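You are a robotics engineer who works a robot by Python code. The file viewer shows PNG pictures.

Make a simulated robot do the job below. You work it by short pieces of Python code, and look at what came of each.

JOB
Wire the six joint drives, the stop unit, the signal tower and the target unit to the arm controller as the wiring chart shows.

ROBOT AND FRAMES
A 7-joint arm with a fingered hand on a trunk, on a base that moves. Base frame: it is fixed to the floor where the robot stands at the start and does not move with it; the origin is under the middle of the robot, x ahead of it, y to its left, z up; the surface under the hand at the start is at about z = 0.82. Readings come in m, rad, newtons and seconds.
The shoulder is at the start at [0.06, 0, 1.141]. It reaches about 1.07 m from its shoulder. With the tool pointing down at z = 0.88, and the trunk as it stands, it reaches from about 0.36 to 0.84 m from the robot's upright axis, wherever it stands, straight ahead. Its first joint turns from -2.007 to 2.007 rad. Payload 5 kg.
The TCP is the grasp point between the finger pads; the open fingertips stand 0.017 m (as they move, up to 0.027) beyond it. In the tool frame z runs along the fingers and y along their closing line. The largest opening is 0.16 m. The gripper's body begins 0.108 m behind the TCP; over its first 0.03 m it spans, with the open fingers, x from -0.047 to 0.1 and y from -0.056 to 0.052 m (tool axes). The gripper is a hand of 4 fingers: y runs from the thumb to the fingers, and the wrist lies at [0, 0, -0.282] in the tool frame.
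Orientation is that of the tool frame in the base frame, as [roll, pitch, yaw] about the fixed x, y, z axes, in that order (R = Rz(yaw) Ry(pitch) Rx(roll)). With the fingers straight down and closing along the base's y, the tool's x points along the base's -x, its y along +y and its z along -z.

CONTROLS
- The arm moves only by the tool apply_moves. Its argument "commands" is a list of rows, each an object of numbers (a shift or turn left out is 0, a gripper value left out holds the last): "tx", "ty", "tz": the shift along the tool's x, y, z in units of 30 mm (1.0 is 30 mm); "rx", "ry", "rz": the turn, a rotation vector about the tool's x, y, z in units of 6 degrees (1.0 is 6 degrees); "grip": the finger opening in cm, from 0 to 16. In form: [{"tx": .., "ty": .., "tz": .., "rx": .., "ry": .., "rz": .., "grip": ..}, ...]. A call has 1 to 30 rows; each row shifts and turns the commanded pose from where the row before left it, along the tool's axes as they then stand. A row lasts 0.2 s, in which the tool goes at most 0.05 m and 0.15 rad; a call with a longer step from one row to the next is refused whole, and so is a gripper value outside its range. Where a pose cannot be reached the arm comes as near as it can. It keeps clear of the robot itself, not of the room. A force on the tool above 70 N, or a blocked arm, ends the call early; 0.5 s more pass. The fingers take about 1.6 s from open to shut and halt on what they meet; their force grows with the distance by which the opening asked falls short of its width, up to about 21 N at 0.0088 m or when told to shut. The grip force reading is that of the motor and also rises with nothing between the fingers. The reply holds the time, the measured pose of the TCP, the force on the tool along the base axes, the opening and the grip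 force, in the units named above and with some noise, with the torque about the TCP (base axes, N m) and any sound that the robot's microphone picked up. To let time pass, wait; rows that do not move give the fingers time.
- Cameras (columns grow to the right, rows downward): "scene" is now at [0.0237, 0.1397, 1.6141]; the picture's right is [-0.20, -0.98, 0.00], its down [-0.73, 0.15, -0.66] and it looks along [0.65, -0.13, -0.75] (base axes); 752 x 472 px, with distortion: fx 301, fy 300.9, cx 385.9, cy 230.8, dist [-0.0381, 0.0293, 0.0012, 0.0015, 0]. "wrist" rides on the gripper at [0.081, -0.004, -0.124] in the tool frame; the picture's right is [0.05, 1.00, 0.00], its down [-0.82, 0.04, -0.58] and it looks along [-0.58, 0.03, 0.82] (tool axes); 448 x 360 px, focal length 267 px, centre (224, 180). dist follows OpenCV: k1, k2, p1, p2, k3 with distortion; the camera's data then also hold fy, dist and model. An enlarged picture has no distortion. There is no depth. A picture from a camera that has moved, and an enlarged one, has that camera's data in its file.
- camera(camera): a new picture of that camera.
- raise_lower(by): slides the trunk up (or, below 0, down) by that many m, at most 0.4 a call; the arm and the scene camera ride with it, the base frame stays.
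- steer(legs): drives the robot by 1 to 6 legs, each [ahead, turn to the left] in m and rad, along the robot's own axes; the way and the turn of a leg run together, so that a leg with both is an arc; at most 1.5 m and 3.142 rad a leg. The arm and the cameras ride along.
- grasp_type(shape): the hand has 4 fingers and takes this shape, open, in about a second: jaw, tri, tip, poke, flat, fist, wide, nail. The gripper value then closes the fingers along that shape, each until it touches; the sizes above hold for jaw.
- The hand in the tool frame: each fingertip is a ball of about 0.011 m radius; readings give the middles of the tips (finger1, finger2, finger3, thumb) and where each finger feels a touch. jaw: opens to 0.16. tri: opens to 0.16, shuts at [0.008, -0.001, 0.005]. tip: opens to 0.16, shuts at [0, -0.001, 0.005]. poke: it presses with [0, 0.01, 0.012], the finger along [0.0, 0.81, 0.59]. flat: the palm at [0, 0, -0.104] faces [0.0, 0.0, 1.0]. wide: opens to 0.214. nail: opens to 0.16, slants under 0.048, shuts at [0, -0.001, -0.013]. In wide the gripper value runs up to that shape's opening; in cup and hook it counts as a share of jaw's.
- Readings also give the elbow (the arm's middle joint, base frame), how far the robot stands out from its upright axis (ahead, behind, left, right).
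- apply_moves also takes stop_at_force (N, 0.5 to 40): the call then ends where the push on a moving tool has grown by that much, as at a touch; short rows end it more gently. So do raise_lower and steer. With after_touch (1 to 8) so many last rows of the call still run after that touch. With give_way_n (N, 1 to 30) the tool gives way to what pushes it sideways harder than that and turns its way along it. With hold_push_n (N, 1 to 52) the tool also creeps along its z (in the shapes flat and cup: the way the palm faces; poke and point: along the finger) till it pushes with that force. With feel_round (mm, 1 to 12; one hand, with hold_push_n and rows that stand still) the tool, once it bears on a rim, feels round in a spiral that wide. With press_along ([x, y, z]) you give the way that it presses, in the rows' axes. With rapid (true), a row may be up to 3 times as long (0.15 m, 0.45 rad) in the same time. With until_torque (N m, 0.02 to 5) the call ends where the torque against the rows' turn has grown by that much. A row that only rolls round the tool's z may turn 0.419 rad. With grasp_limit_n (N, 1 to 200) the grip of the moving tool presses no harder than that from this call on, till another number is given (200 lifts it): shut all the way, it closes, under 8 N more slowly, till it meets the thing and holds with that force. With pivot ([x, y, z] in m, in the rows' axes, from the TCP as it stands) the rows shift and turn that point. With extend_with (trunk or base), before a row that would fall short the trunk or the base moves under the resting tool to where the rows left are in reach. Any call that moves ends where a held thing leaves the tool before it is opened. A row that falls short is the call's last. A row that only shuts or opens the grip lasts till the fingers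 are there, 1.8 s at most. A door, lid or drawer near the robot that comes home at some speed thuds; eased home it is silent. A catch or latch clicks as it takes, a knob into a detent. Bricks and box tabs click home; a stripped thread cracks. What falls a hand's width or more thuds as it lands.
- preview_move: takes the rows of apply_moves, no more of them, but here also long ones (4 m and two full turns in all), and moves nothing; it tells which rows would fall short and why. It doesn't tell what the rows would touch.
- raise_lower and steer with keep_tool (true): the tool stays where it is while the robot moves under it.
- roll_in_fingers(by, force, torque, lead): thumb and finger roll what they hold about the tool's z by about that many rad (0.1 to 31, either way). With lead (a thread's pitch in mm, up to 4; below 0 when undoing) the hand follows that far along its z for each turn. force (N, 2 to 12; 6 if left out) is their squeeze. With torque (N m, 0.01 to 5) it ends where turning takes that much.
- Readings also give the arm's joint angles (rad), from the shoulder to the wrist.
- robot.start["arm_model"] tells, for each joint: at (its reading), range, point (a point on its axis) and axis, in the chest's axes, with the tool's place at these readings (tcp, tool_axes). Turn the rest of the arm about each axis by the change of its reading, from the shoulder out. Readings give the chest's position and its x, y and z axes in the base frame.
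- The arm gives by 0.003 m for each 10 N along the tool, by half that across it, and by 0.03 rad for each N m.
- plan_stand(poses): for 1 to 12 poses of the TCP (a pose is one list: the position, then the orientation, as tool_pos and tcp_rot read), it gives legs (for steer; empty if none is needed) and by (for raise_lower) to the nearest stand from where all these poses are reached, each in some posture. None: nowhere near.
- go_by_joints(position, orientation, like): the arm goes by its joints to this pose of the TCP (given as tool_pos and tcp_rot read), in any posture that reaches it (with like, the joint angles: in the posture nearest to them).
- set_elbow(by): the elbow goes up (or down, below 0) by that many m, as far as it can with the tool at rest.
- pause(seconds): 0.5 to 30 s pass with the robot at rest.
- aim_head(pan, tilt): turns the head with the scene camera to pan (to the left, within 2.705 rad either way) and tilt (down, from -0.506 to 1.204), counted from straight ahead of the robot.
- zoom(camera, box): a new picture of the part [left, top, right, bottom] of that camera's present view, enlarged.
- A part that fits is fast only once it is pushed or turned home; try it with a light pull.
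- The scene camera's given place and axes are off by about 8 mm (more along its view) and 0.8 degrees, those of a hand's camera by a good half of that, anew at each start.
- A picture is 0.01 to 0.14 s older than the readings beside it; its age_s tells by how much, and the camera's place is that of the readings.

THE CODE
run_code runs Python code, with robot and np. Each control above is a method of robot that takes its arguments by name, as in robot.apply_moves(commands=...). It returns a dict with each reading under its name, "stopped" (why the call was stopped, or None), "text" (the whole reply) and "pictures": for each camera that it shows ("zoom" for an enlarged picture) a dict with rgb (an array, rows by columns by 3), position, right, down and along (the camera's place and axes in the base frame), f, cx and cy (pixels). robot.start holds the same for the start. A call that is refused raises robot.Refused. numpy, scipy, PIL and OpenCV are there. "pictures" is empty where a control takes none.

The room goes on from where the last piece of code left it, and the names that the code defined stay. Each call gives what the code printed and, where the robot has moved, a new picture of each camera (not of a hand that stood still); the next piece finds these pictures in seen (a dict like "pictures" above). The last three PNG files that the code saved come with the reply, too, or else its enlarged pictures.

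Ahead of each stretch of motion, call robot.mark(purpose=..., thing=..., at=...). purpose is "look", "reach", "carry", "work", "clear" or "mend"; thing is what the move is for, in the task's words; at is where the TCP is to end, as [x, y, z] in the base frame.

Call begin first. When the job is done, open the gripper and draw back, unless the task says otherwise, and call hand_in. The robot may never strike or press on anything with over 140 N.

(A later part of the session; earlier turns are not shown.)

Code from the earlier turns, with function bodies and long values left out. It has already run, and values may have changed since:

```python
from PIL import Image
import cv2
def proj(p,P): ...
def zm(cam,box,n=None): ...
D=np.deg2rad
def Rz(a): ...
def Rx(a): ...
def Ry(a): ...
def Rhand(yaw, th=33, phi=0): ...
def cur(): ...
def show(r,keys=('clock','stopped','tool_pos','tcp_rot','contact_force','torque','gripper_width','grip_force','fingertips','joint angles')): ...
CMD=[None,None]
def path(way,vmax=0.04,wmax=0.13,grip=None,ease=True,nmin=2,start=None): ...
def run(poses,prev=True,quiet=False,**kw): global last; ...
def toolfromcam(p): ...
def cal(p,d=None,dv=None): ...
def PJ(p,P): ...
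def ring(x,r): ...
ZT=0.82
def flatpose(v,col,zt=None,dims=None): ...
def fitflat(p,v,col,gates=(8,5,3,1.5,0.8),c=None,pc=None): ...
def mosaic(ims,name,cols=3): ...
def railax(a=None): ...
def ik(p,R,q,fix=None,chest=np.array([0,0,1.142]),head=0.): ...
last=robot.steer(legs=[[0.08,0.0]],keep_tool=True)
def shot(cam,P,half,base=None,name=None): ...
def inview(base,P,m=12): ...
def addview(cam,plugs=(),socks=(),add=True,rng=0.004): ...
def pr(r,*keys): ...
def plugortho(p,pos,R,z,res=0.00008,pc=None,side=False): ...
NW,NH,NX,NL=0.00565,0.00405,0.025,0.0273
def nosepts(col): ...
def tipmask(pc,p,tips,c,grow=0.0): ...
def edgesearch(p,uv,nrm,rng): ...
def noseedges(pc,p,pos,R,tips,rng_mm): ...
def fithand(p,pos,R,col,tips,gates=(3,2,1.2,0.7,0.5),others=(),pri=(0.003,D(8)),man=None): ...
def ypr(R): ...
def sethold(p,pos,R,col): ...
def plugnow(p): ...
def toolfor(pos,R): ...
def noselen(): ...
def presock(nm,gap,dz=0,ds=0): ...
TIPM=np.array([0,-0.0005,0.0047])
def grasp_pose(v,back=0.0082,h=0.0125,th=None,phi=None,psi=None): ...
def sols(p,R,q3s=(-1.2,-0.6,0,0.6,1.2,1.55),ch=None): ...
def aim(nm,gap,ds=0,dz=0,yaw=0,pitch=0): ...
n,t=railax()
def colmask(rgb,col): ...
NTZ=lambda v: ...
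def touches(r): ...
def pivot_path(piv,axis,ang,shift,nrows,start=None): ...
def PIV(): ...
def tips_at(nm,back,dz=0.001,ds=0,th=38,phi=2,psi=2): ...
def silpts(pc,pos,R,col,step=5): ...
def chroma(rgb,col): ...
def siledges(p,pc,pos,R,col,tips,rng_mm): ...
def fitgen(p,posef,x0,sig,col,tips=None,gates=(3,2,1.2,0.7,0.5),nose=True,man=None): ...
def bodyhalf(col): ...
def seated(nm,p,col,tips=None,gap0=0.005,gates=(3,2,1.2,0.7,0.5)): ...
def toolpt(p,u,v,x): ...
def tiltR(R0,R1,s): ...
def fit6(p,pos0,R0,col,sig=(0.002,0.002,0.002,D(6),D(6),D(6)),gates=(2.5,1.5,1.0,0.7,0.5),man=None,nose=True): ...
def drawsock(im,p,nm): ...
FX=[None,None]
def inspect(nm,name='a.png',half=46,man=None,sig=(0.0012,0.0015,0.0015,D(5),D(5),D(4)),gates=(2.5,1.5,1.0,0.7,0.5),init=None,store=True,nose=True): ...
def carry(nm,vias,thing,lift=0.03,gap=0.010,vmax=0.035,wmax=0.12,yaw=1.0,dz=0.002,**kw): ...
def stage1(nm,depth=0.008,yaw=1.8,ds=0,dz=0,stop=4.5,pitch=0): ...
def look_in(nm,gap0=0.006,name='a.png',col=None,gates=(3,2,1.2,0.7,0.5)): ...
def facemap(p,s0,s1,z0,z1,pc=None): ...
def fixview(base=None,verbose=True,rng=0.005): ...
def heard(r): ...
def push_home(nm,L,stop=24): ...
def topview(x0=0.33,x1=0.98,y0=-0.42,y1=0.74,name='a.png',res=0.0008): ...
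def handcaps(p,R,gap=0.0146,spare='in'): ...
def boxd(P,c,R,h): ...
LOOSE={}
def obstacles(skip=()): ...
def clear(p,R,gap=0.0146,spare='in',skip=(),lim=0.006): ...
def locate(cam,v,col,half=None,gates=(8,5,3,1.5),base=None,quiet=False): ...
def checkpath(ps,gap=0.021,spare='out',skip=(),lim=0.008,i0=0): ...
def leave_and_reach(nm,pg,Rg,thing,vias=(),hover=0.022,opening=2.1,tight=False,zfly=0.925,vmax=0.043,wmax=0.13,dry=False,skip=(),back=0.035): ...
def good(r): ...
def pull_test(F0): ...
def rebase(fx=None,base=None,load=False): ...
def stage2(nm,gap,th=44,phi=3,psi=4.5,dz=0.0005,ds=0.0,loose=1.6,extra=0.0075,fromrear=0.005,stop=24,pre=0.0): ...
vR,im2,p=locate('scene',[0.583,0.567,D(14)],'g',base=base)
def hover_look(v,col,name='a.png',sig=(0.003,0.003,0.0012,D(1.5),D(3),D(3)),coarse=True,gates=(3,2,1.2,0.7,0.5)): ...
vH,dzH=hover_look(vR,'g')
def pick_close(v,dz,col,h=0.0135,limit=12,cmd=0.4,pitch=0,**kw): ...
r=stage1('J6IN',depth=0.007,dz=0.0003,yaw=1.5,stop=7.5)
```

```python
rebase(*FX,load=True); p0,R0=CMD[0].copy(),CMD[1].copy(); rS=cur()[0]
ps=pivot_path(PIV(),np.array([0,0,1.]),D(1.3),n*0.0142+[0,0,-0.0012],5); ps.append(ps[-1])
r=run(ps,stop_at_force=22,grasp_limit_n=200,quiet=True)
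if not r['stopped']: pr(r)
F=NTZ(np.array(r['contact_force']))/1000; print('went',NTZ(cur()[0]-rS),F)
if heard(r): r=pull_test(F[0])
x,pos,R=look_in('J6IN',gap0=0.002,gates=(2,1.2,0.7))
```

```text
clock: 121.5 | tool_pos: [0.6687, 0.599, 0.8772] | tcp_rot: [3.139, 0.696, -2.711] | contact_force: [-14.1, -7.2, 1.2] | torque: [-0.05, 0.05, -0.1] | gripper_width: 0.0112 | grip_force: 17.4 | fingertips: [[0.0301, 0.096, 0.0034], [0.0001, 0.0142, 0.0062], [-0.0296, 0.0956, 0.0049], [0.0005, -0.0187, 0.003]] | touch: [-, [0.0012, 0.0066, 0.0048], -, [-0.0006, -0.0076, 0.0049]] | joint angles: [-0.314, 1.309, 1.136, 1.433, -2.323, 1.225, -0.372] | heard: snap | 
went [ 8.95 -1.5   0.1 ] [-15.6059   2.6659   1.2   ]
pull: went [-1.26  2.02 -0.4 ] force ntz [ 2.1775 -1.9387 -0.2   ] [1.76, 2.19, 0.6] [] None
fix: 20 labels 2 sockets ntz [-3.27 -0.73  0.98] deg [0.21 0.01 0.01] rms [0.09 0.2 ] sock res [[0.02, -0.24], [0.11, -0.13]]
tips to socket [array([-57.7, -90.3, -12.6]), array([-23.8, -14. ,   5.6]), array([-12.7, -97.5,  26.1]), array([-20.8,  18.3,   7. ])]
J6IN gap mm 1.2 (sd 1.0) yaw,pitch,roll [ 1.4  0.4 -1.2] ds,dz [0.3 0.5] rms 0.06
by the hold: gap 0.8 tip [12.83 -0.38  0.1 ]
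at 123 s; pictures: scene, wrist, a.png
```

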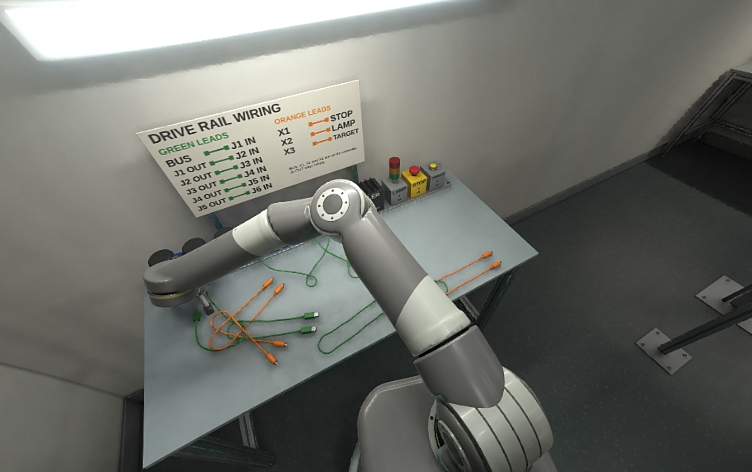

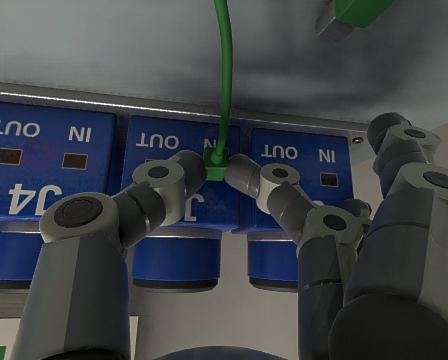

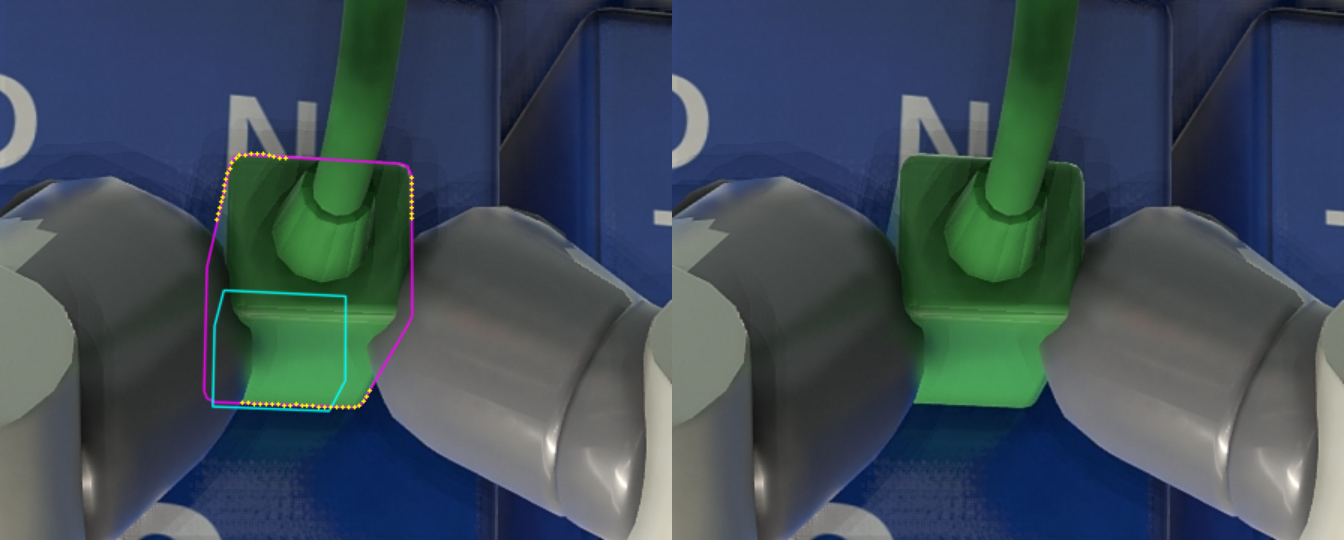

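```python
base=topview(0.33,0.7,0.25,0.74,res=0.0005,name='b.png')
zm('wrist',[270,0,448,143],'a.png');
```

```text
at 123 s; pictures: b.png, a.png
```

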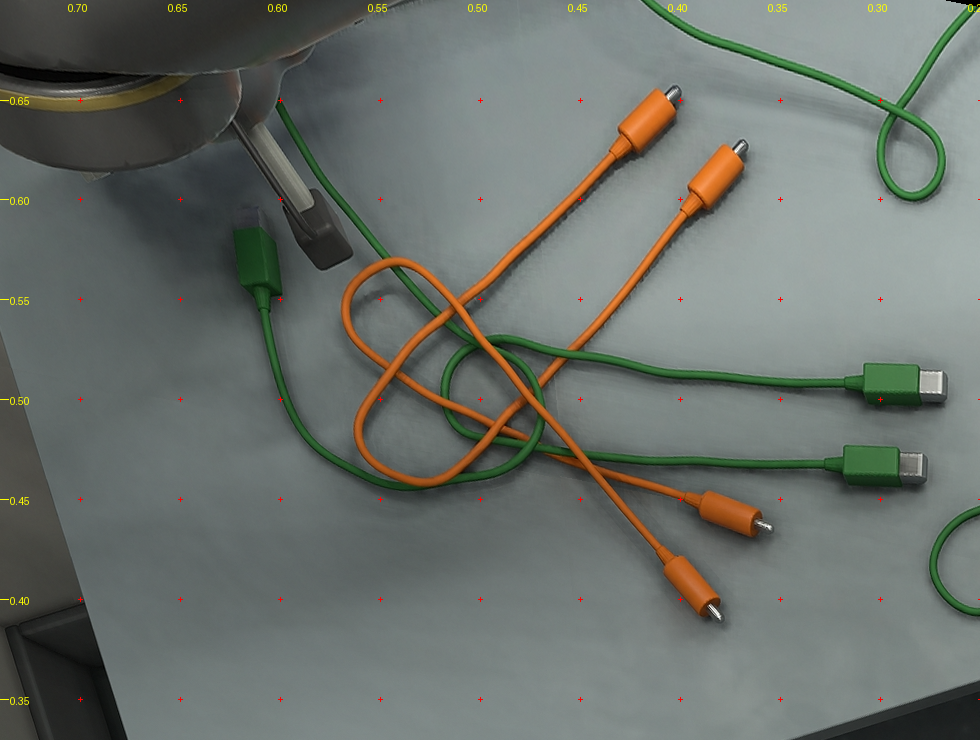

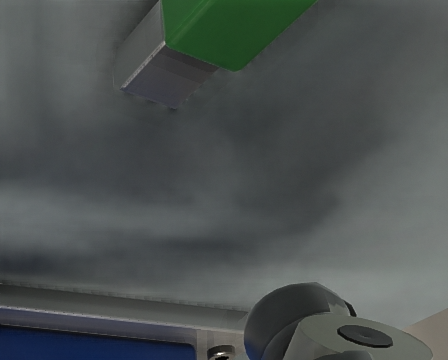

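```python
LOOSE.pop('G1l')
vL,im,p=locate('scene',[0.566,0.611,D(8)],'g',base=base)
pg,Rg=grasp_pose(vL,h=0.014,back=0.008,psi=3)
r=leave_and_reach('J6IN',pg,Rg,'green lead plug',opening=2.1,zfly=0.915,vmax=0.03)
vH,dzH=hover_look(vL,'g')
```

```text
scene at [0.5667 0.6092] yaw 7.6 rms 0.07
7 rows; near: {}
clock 126.0 | stopped None | tool_pos [0.5569, 0.6081, 0.861] | contact_force [-0.5, 0.4, -0.3] | gripper_width 0.0198 | joint angles [-0.492, 1.286, 1.112, 1.484, -2.318, 1.504, -0.133]
plug [0.5685 0.6105] shift mm [1.8 1.3] dz mm 0.4 roll,pitch [ 0.3 -0.7] yaw 7.3 (was 7.6) rms 0.08 sd [0.8 0.2 0.5]
at 126 s; pictures: scene, wrist, a.png
```

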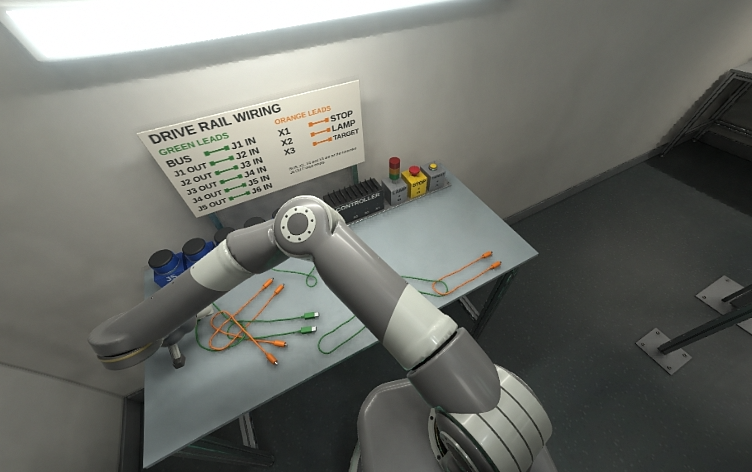

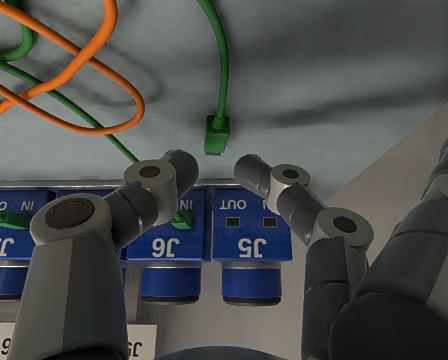

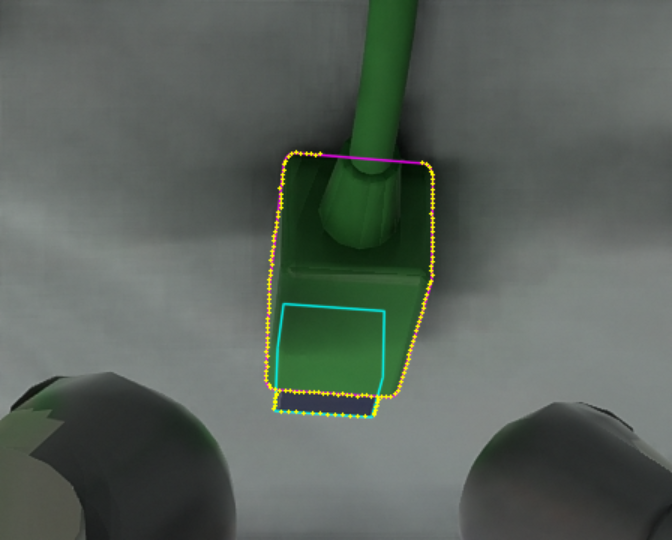

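```python
r=pick_close(vH,dzH-0.0002,'g',back=0.0075,psi=3)
if good(r):
    r=carry('J5OUT',[],'green lead plug',lift=0.032,vmax=0.025,yaw=0)
    if not r['stopped']: pH,pos,R=inspect('J5OUT')
```

```text
clock: 128.3 | tool_pos: [0.5582, 0.6087, 0.8397] | tcp_rot: [3.115, 0.626, -2.964] | contact_force: [0.7, -1.4, 4.4] | mean force: [0.14, -1.9, 4.89] | torque: [-0.01, 0.04, -0.01] | gripper_width: 0.0113 | grip_force: 12.1 | fingertips: [[0.0305, 0.1128, -0.0057], [0.0, 0.0131, 0.0062], [-0.0301, 0.1133, -0.0052], [0.0, -0.0188, 0.0039]] | touch: [[0.0354, 0.1126, 0.002], [0.0007, 0.0048, 0.0073], -, [0.0031, -0.0127, 0.0102]] | joint angles: [-0.501, 1.316, 1.091, 1.468, -2.33, 1.48, -0.099] | 
fit6 shift [-2.  -1.9 -1.3] [ 1.5  0.7 -1. ] sd [0.8 0.1 0.3] [0.6 0.3 0.3] rms 0.08
ypr [ 8.9 -0.8  4.5] tips in plug frame [array([-41.1, 113.1,  -9. ]), array([-6. , 15.3,  5.4]), array([  7.7, 117.4,  26.6]), array([ -6.3, -16.5,   9.1])]
clock: 130.2 | tool_pos: [0.6277, 0.6411, 0.8809] | tcp_rot: [-3.066, 0.629, -2.759] | contact_force: [-0.4, 0.2, -0.1] | torque: [0.0, -0.02, -0.02] | gripper_width: 0.0105 | grip_force: 5.6 | fingertips: [[0.0304, 0.0954, 0.0038], [-0.0002, 0.0137, 0.0058], [-0.0299, 0.0956, 0.0038], [0.0, -0.0188, 0.0039]] | touch: [-, [0.0014, 0.0063, 0.0077], -, [0.0005, -0.0091, 0.0065]] | joint angles: [-0.524, 1.319, 1.101, 1.229, -2.227, 1.395, -0.457] | 
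fix: 12 labels 2 sockets ntz [-2.97 -0.06  0.51] deg [ 0.12  0.05 -0.14] rms [0.13 0.16] sock res [[0.16, -0.08], [0.14, -0.04]]
fit6 shift [ 0.1  0.4 -0.5] [-0.6 -0.8 -0.5] sd [0.6 0.1 0.3] [0.6 0.3 0.3] rms 0.06
ypr [-0.5  0.4 -0.6] tip-sock n,t,z [-12.91  -0.71   2.75]
tips in plug frame [array([-35.8,  94.9, -13.5]), array([-6.3, 15.3,  6.6]), array([13. , 99. , 21.7]), array([ -6.1, -17.1,   9.5])] f3 to face -26.56
at 130 s; pictures: scene, wrist, b.png, a.png
```

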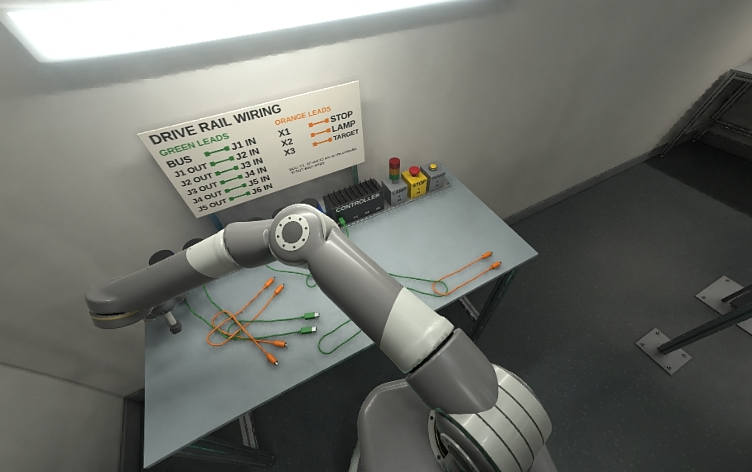

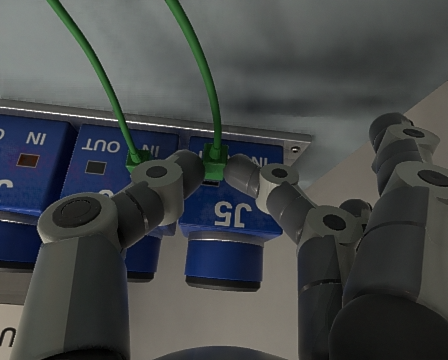

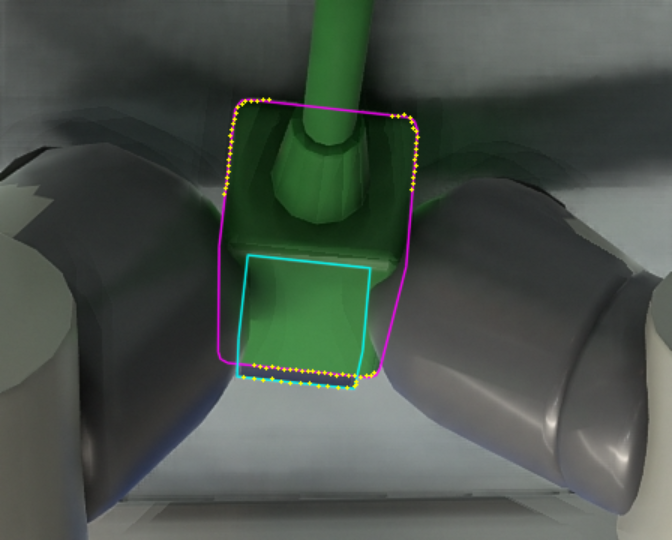

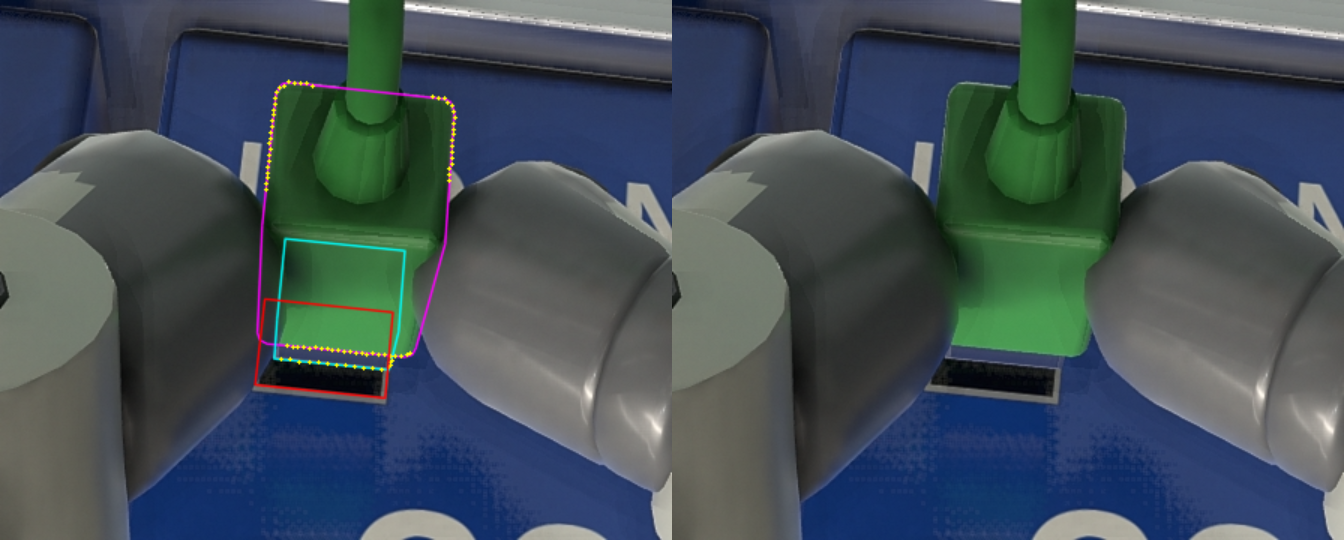

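```python
r=stage1('J5OUT',depth=0.0085,dz=0.0002,yaw=0,stop=7.5)
x,pos,R=look_in('J5OUT')
```

```text
clock: 132.1 | tool_pos: [0.6455, 0.6474, 0.8775] | tcp_rot: [-3.082, 0.623, -2.757] | contact_force: [-4.1, -2.1, 0.4] | torque: [0.02, 0.01, -0.07] | gripper_width: 0.0113 | grip_force: 11.8 | fingertips: [[0.0304, 0.0954, 0.0038], [-0.0002, 0.0137, 0.0058], [-0.0299, 0.0956, 0.0038], [0.0, -0.0188, 0.0039]] | touch: [-, [0.0024, 0.0058, 0.0064], -, [0.0007, -0.0094, 0.0067]] | joint angles: [-0.525, 1.351, 1.121, 1.157, -2.22, 1.368, -0.513] | 
fix: 13 labels 1 sockets ntz [-3.83  0.52  0.29] deg [ 0.13  0.07 -0.15] rms [0.12 0.16] sock res [[0.21, -0.17]]
tips to socket [array([-57. , -96.8, -13.3]), array([-27.4, -17.2,   6.9]), array([  -8.2, -100.8,   22. ]), array([-27.3,  15.2,   9.8])]
J5OUT gap mm 6.8 (sd 1.1) yaw,pitch,roll [-3.5  1.7 -1.3] ds,dz [-0.   0.5] rms 0.05
by the hold: gap 7.5 tip [ 6.12 -1.84  0.36]
at 132 s; pictures: scene, wrist, a.png
```

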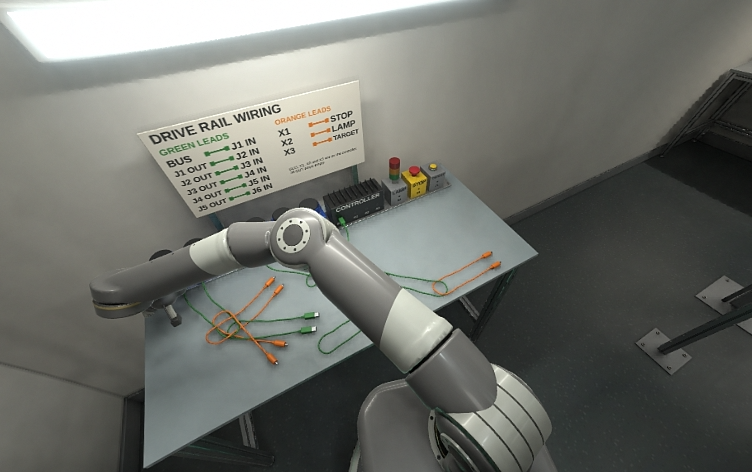

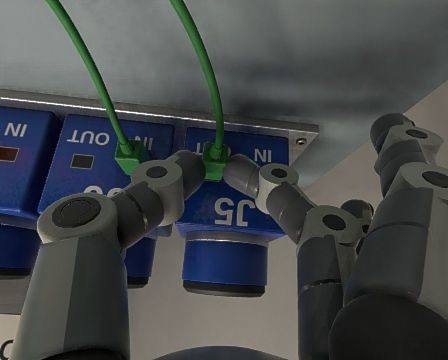

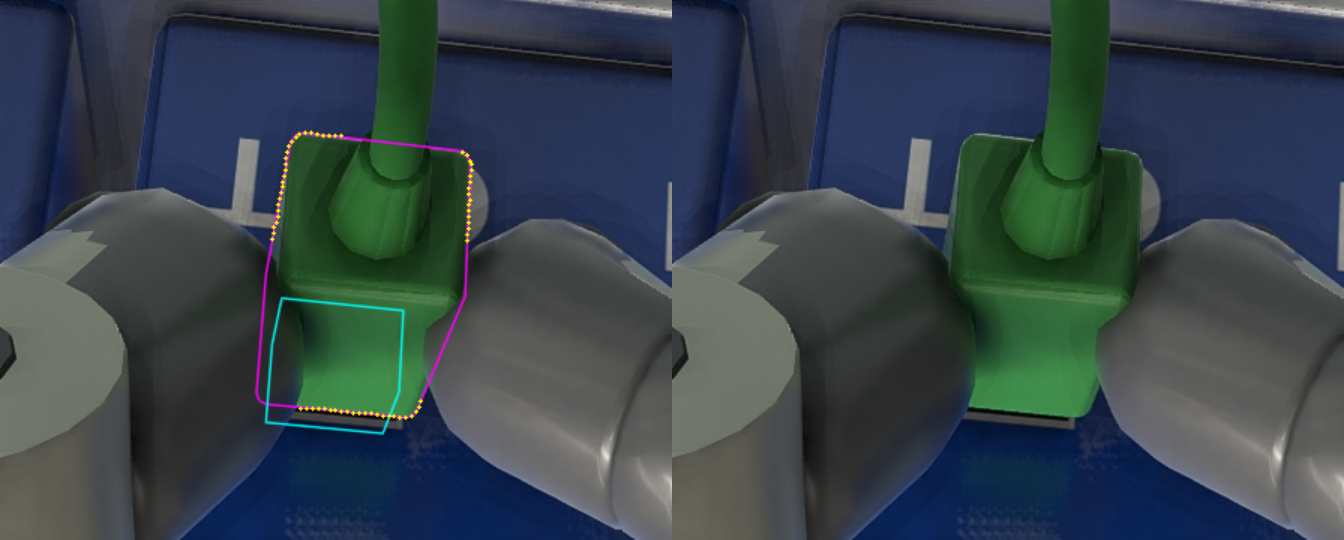

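```python
r=stage2('J5OUT',0.0071,th=37,phi=0,psi=2.5,fromrear=0.0055)
x,pos,R=look_in('J5OUT',gap0=0.001,gates=(2,1.2,0.7))
base=topview(0.35,0.7,0.25,0.70,res=0.0004,name='b.png')
shot('scene',np.array([0.51,0.51,0.83]),30,base,'c.png');
```

```text
near: [] []
clock: 135.3 | tool_pos: [0.6465, 0.6442, 0.8708] | tcp_rot: [3.139, 0.646, -2.793] | contact_force: [1.0, 0.0, -0.2] | mean force: [-0.14, 0.06, -0.02] | torque: [-0.01, -0.03, -0.02] | gripper_width: 0.0126 | grip_force: 20.8 | fingertips: [[0.0299, 0.1231, -0.0139], [-0.0005, 0.0154, 0.0063], [-0.0302, 0.1199, -0.0111], [0.0008, -0.0179, 0.004]] | touch: [-, [0.0, 0.007, 0.0061], -, [-0.0001, -0.0078, 0.0037]] | joint angles: [-0.478, 1.353, 1.127, 1.234, -2.26, 1.318, -0.414] | 
clock: 136.7 | tool_pos: [0.6537, 0.6476, 0.8716] | tcp_rot: [3.14, 0.64, -2.796] | contact_force: [-12.0, -6.8, 0.7] | torque: [-0.05, 0.03, -0.07] | gripper_width: 0.0123 | grip_force: 21.1 | fingertips: [[0.0294, 0.0955, 0.004], [0.0003, 0.0136, 0.0046], [-0.0294, 0.1012, 0.0018], [0.0005, -0.0174, 0.0029]] | touch: [-, [0.0003, 0.0067, 0.0053], -, [0.0001, -0.0082, 0.0041]] | joint angles: [-0.49, 1.363, 1.124, 1.189, -2.238, 1.306, -0.445] | heard: snap | 
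went [ 7.89 -1.1   0.8 ] force ntz [-13.4821   2.9106   0.7   ] ['heard: snap']
pull: went [-0.89  1.5  -0.3 ] force ntz [ 2.3504 -1.1513  0.9   ] [1.03, 2.12, 0.57] [] None
fix: 10 labels 1 sockets ntz [-3.7  -0.84  0.88] deg [ 0.07  0.03 -0.06] rms [0.12 0.18] sock res [[0.17, -0.24]]
tips to socket [array([-49.4, -94.1, -17.1]), array([-22.5, -13.9,   0.9]), array([  -3.6, -100.7,   21.2]), array([-22.3,  17.2,   2.1])]
J5OUT gap mm -0.4 (sd 1.3) yaw,pitch,roll [ 0.   0.8 -1.6] ds,dz [-0.   0.2] rms 0.06
by the hold: gap 1.3 tip [12.31  0.97 -6.32]
at 138 s; pictures: scene, wrist, a.png, b.png, c.png
```

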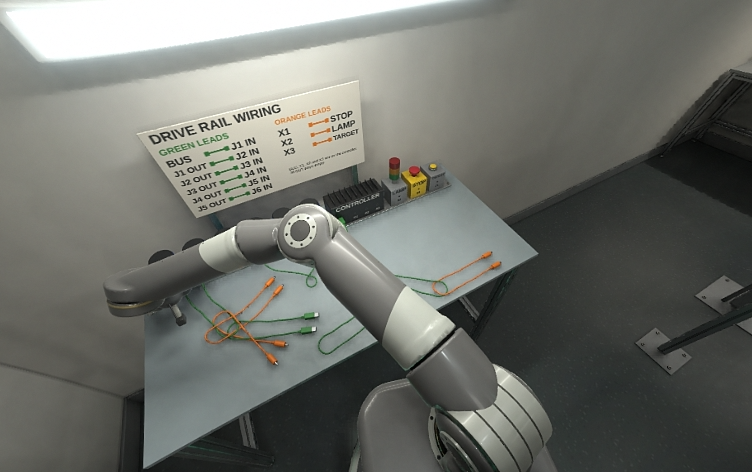

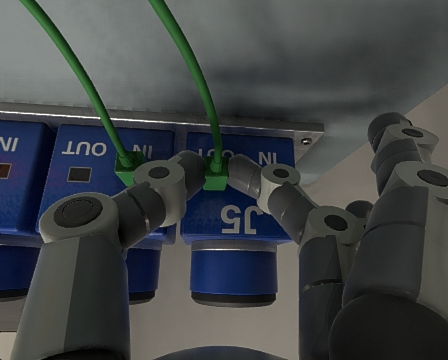

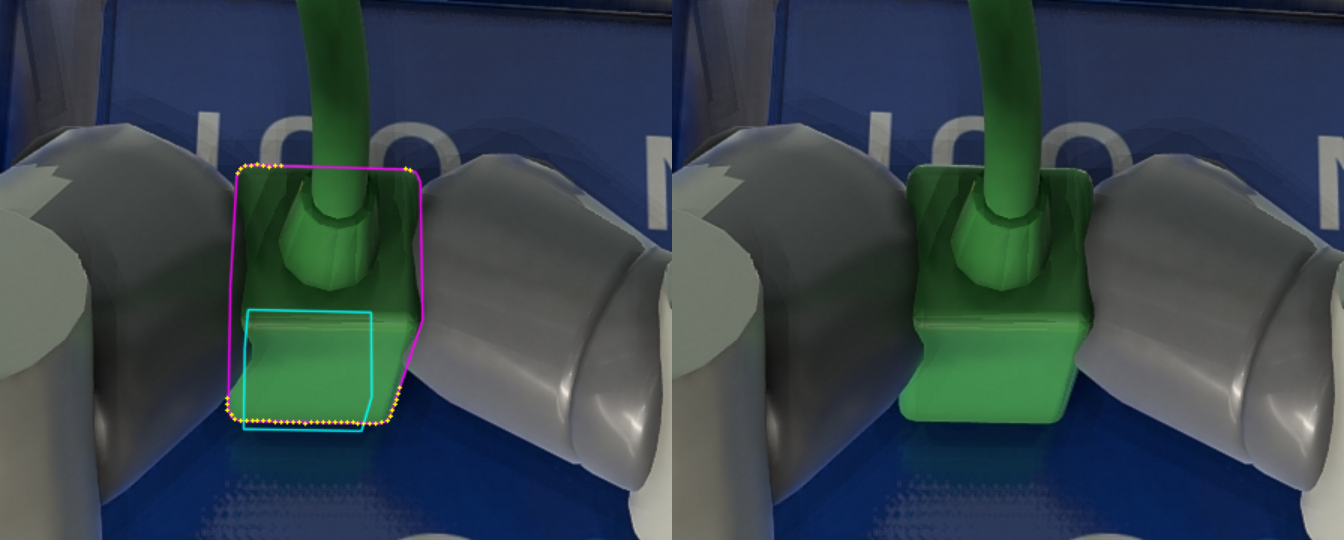

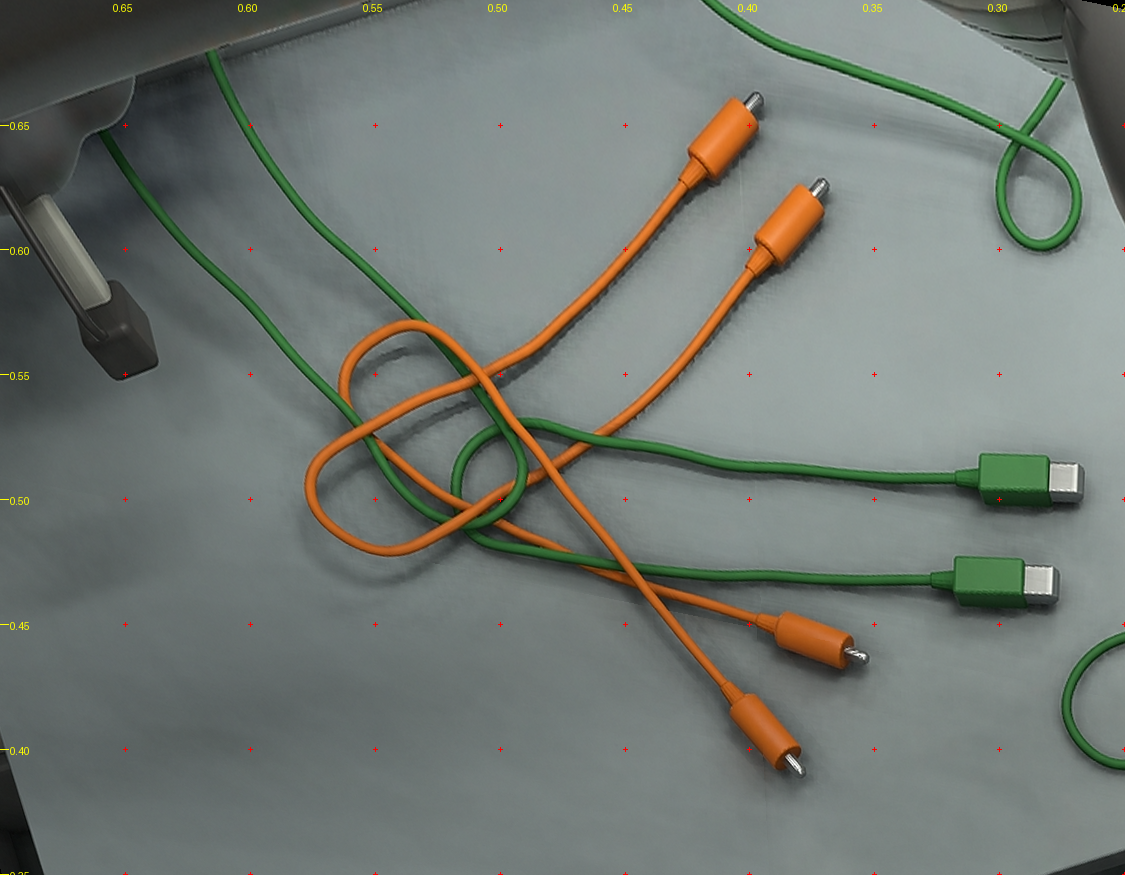

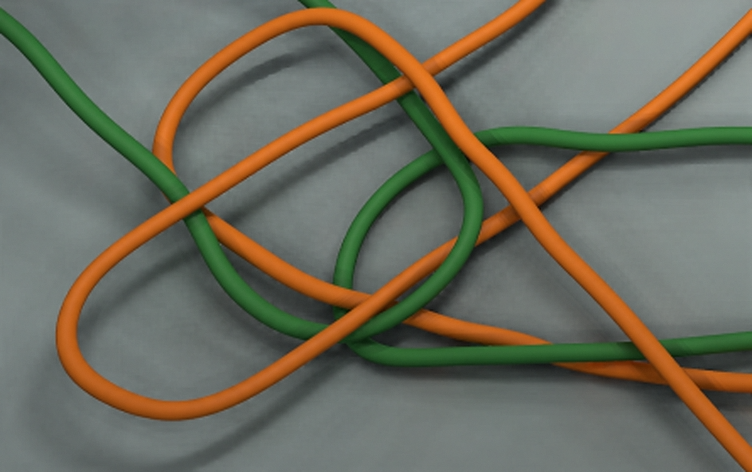

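```python
def leave(nm,way,opening=2.1,tight=False,vmax=0.04,wmax=0.125):
    n,t=railax(); rebase(); CMD[0]=CMD[0]-n*0.0015; p0,R0=CMD[0].copy(),CMD[1].copy()
    g=1.35 if tight else opening
    head=[(p0+n*0.001,R0,g),(p0+n*0.001,R0,g),(p0-n*0.003+[0,0,0.004],R0,g),(p0-n*0.008+[0,0,0.012],R0,g)]
    body=path(way,vmax=vmax,wmax=wmax,start=head[-1][:2],grip=(opening,opening,0,1))
    robot.mark(purpose='clear',thing='plug in '+nm,at=[float(x) for x in way[-1][0]])
    r=run(head+body,quiet=True); show(r,('clock','stopped','tool_pos','contact_force','gripper_width','joint angles')); return r
r=leave('J5OUT',[(np.array([0.60,0.61,0.93]),Rhand(12,34,2)),(np.array([0.55,0.54,0.96]),Rhand(-15,25,2))])
robot.mark(purpose='reach',thing='orange lead plug',at=[0.41,0.40,0.83])
last=robot.grasp_type(shape='nail'); pr(last)
rebase()
r=run(path([(np.array([0.50,0.47,0.95]),Rhand(-55,20,2))],grip=(12,2.6,0,0.7)),quiet=True); pr(r)
zm('wrist',[110,110,330,287],'a.png'); shot('scene',cur()[0],45,name='b.png');
```

```text
clock 140.5 | stopped None | tool_pos [0.5508, 0.5405, 0.9583] | contact_force [-0.4, -0.1, -0.5] | gripper_width 0.0221 | joint angles [-0.407, 1.14, 1.23, 1.445, -2.054, 1.78, -0.086]
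clock: 141.4 | tool_pos: [0.5507, 0.5408, 0.9583] | tcp_rot: [3.108, 0.438, 2.883] | contact_force: [0.3, 0.4, 0.9] | torque: [-0.02, 0.01, 0.0] | gripper_width: 0.1595 | grip_force: 0.2 | fingertips: [[0.0299, 0.125, -0.0153], [0.0, 0.0901, 0.0066], [-0.0298, 0.1243, -0.0137], [0.0001, -0.088, 0.0052]] | joint angles: [-0.407, 1.14, 1.23, 1.445, -2.054, 1.782, -0.087] | 
clock: 143.6 | tool_pos: [0.5006, 0.4703, 0.9476] | tcp_rot: [3.112, 0.343, 2.185] | contact_force: [-0.3, -0.6, -0.7] | torque: [-0.02, 0.02, -0.02] | gripper_width: 0.041 | grip_force: 0.0 | fingertips: [[0.0299, 0.125, -0.0153], [0.0, 0.0234, -0.0109], [-0.0298, 0.1243, -0.0137], [-0.0003, -0.0352, -0.0132]] | joint angles: [-0.34, 1.161, 1.286, 1.504, -1.97, 2.005, 0.464] |
at 144 s; pictures: scene, wrist, a.png, b.png
```

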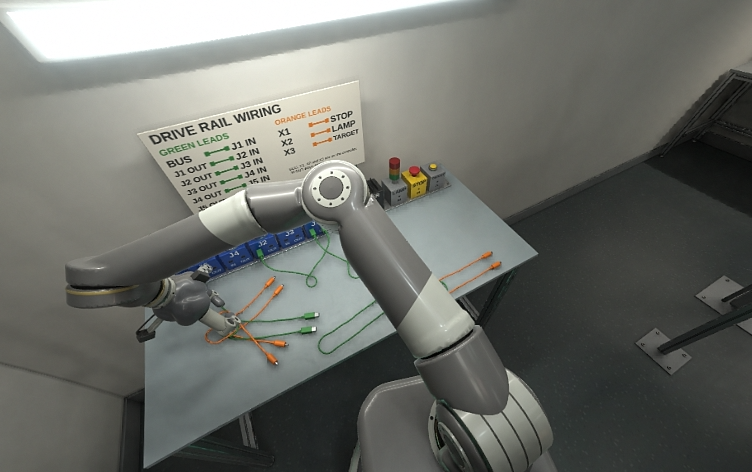

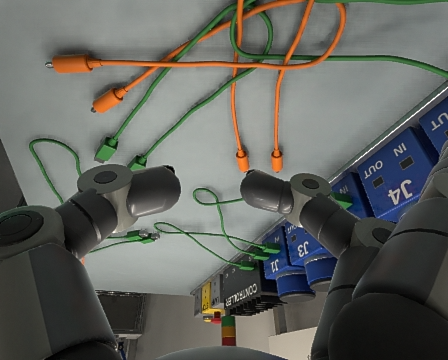

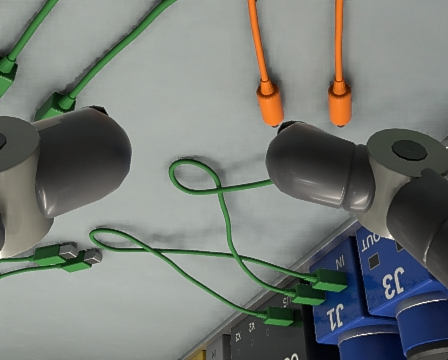

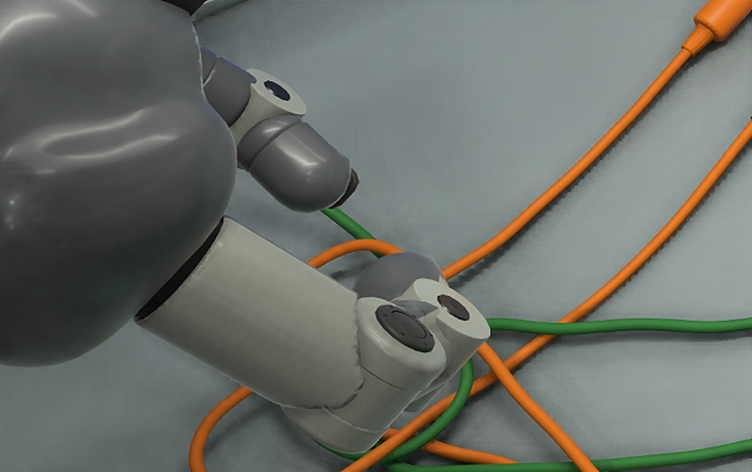

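```python
Wn=robot.camera(camera='wrist')['pictures']['wrist']; Sn=robot.camera(camera='scene')['pictures']['scene']
ONL=0.0232
OV={'O2a':[0.403,0.392,D(-142)],'O2b':[0.441,0.375,D(-108)],'O1l':[0.640,0.410,D(-36)],'O1r':[0.606,0.384,D(-36)]}
ims=[];oo={}
for k,v in OV.items():
    a,im,p=locate('wrist',v,'o',base=Wn); b,im2,p2=locate('scene',v,'o',base=Sn); ims+=[im,im2]; OV[k]=b; oo[k]=(a,p)
mosaic(ims,'a.png',4)
ims=[]
for k in ('O2a','O1r'):
    a,p=oo[k]; pos,R=flatpose(a,'o'); ims.append(plugortho(p,pos,R,0.0))
mosaic(ims,'b.png',2)
zm('wrist',[180,0,380,160],'c.png');
```

```text
wrist at [0.4076 0.3941] yaw -138.3 rms 0.54
scene at [0.4057 0.3927] yaw -139.0 rms 0.53
wrist at [0.4438 0.3741] yaw -108.9 rms 0.53
scene at [0.4422 0.3732] yaw -110.6 rms 0.47
wrist at [0.6423 0.4116] yaw -40.0 rms 0.54
scene at [0.6416 0.4096] yaw -40.5 rms 0.48
wrist at [0.6082 0.3852] yaw -40.5 rms 0.54
scene at [0.6073 0.3833] yaw -39.4 rms 0.45
at 144 s; pictures: a.png, b.png, c.png
```

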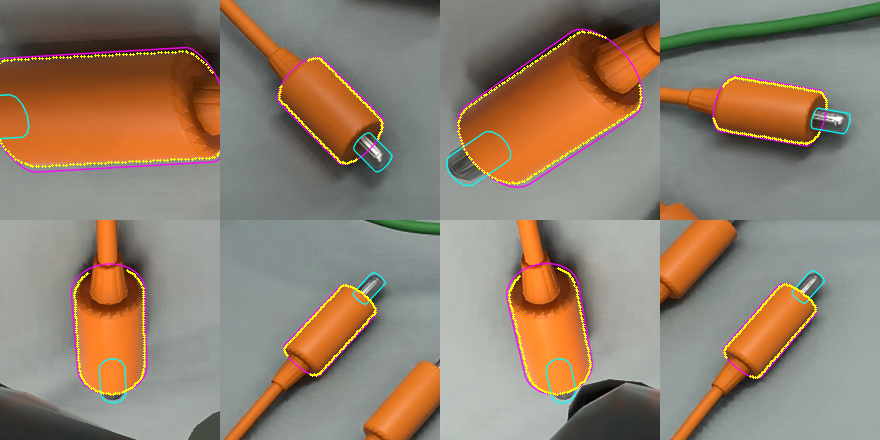

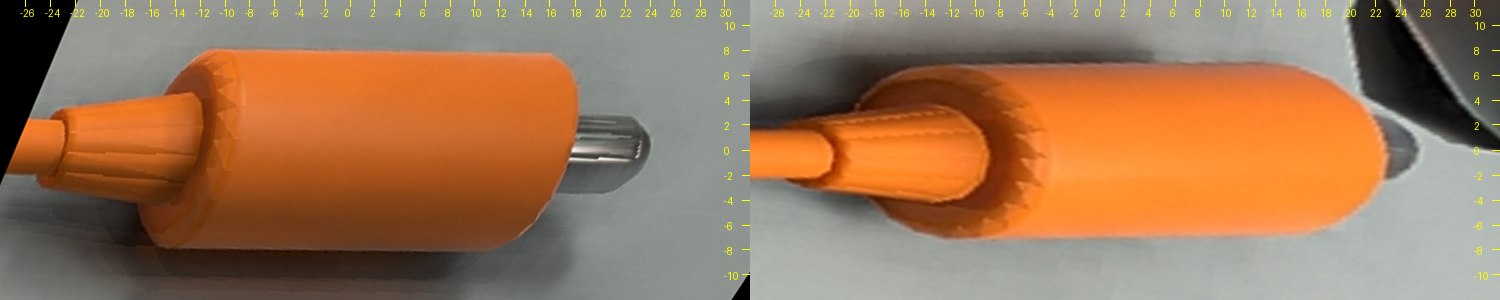

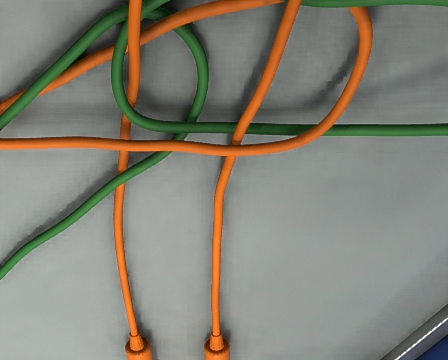

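```python
OD=np.array([0.0270,0.0139]); ONL=0.0237
def nosepts(col):
    if col=='g': return np.array([[x,sy*(NW-i),sz*(NH-i)] for x,i in((0.0137,0),(NX,0),(NL,0.0013)) for sy in(-1,1) for sz in(-1,1)])
    return np.vstack([ring(OD[0]/2,0.0026),ring(ONL-0.002,0.0026),ring(ONL,0.0012)])
Sc=cal(Sn); cs=Sc['position']
pts=[(0.5285,0.552),(0.538,0.5615),(0.546,0.563),(0.556,0.5605),(0.564,0.553),(0.5685,0.543),(0.570,0.535),(0.567,0.525),(0.560,0.516),(0.548,0.506),(0.530,0.494),(0.510,0.479),(0.49,0.463)]
wz=zm('wrist',[200,0,400,160]); pc=cal(wz); m=colmask(wz['rgb'],'o')>0; dt=cv2.distanceTransform(m.astype('uint8'),cv2.DIST_L2,5)
im=wz['rgb'].copy(); C3=[]
for x,y in pts:
    P0=np.array([x,y,ZT+0.004]); hs=np.arange(0.0,0.05,0.0005); P=np.array([cs+(P0-cs)*(ZT+h-cs[2])/(P0[2]-cs[2]) for h in hs]); uv=PJ(pc,P)
    d=np.array([dt[int(v),int(u)] if 0<=u<448 and 0<=v<360 else 0 for u,v in uv]); pk=[i for i in range(1,len(d)-1) if d[i]>3 and d[i]>=d[max(0,i-4):i+5].max()]
    print((x,y),[(round(hs[i]*1000,1),P[i][:2].round(3).tolist()) for i in pk])
    cv2.polylines(im,[uv.astype('i4')],False,(0,0,255),1)
Image.fromarray(cv2.resize(im,None,fx=2,fy=2)).save('a.png')
```

```text
(0.5285, 0.552) [(np.float64(11.5), [0.524, 0.548])]
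(0.538, 0.5615) [(np.float64(45.0), [0.516, 0.54])]
(0.546, 0.563) [(np.float64(11.0), [0.542, 0.559])]
(0.556, 0.5605) [(np.float64(11.5), [0.552, 0.557])]
(0.564, 0.553) [(np.float64(12.0), [0.559, 0.549]), (np.float64(13.0), [0.559, 0.548])]
(0.5685, 0.543) [(np.float64(7.5), [0.566, 0.541]), (np.float64(8.0), [0.566, 0.541]), (np.float64(11.0), [0.564, 0.54]), (np.float64(28.0), [0.554, 0.531]), (np.float64(30.5), [0.553, 0.53])]
(0.57, 0.535) [(np.float64(1.0), [0.572, 0.536]), (np.float64(5.5), [0.569, 0.534]), (np.float64(7.5), [0.568, 0.533]), (np.float64(9.0), [0.567, 0.533]), (np.float64(16.5), [0.563, 0.529]), (np.float64(19.5), [0.561, 0.527])]
(0.567, 0.525) [(np.float64(15.5), [0.56, 0.52])]
(0.56, 0.516) [(np.float64(14.5), [0.554, 0.511]), (np.float64(39.5), [0.54, 0.499])]
(0.548, 0.506) [(np.float64(14.0), [0.542, 0.501]), (np.float64(14.5), [0.542, 0.501])]
(0.53, 0.494) [(np.float64(13.5), [0.525, 0.49])]
(0.51, 0.479) [(np.float64(13.0), [0.505, 0.475])]
(0.49, 0.463) []
at 144 s; pictures: a.png
```

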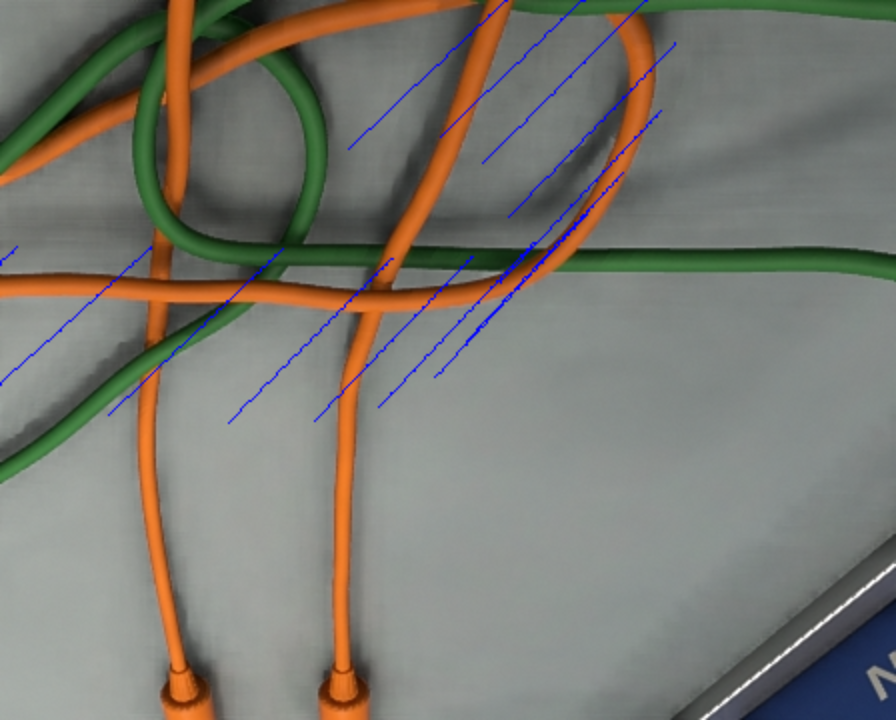

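```python
Pc=np.array([0.555,0.554,ZT+0.0142]); Rc=Rhand(-15,2,0); pgc=Pc-Rc@TIPM
print(clear(pgc,Rc,0.012,'out',lim=0.012))
robot.mark(purpose='reach',thing='orange lead',at=[float(x) for x in pgc])
last=robot.grasp_type(shape='tip'); rebase()
ps=path([(pgc+[-0.005,-0.008,0.07],tiltR(CMD[1],Rc,0.85)),(pgc+[0,0,0.025],Rc)],vmax=0.025,wmax=0.1,grip=(10,1.3,0,0.6)); print(checkpath(ps,gap=0.03),len(ps))
r=run(ps,quiet=True); pr(r)
fx,b_,k=fixview()
wz=shot('wrist',Pc,90); im=wz['rgb'].copy()
for P in ((0.542,0.559,0.011),(0.552,0.557,0.0115),(0.559,0.549,0.012),(0.56,0.52,0.0155)):
    u,v=proj(cal(wz),np.array(P)+[0,0,ZT]); cv2.circle(im,(int(u),int(v)),3,(0,0,255),-1)
Image.fromarray(cv2.resize(im,None,fx=2,fy=2)).save('a.png'); shot('scene',Pc,35,name='b.png');
```

```text
[('f3', 'J5OUTtail', np.float64(11.3))]
{} 11
clock: 147.6 | tool_pos: [0.555, 0.5535, 0.8647] | tcp_rot: [3.14, 0.032, 2.875] | contact_force: [0.1, 0.4, -0.2] | torque: [0.0, 0.0, -0.01] | gripper_width: 0.017 | grip_force: 8.4 | fingertips: [[0.0291, 0.1222, -0.0124], [-0.0003, 0.0108, 0.0041], [-0.03, 0.1232, -0.0135], [-0.0002, -0.0232, 0.0025]] | joint angles: [-0.351, 1.407, 1.335, 1.204, -1.883, 1.703, -0.302] | 
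fix: 13 labels 3 sockets ntz [-2.04 -1.74  1.15] deg [-0.07 -0.05 -0.14] rms [0.12 0.2 ] sock res [[0.11, -0.08], [0.07, -0.06], [0.04, -0.15]]
at 148 s; pictures: scene, wrist, a.png, b.png
```

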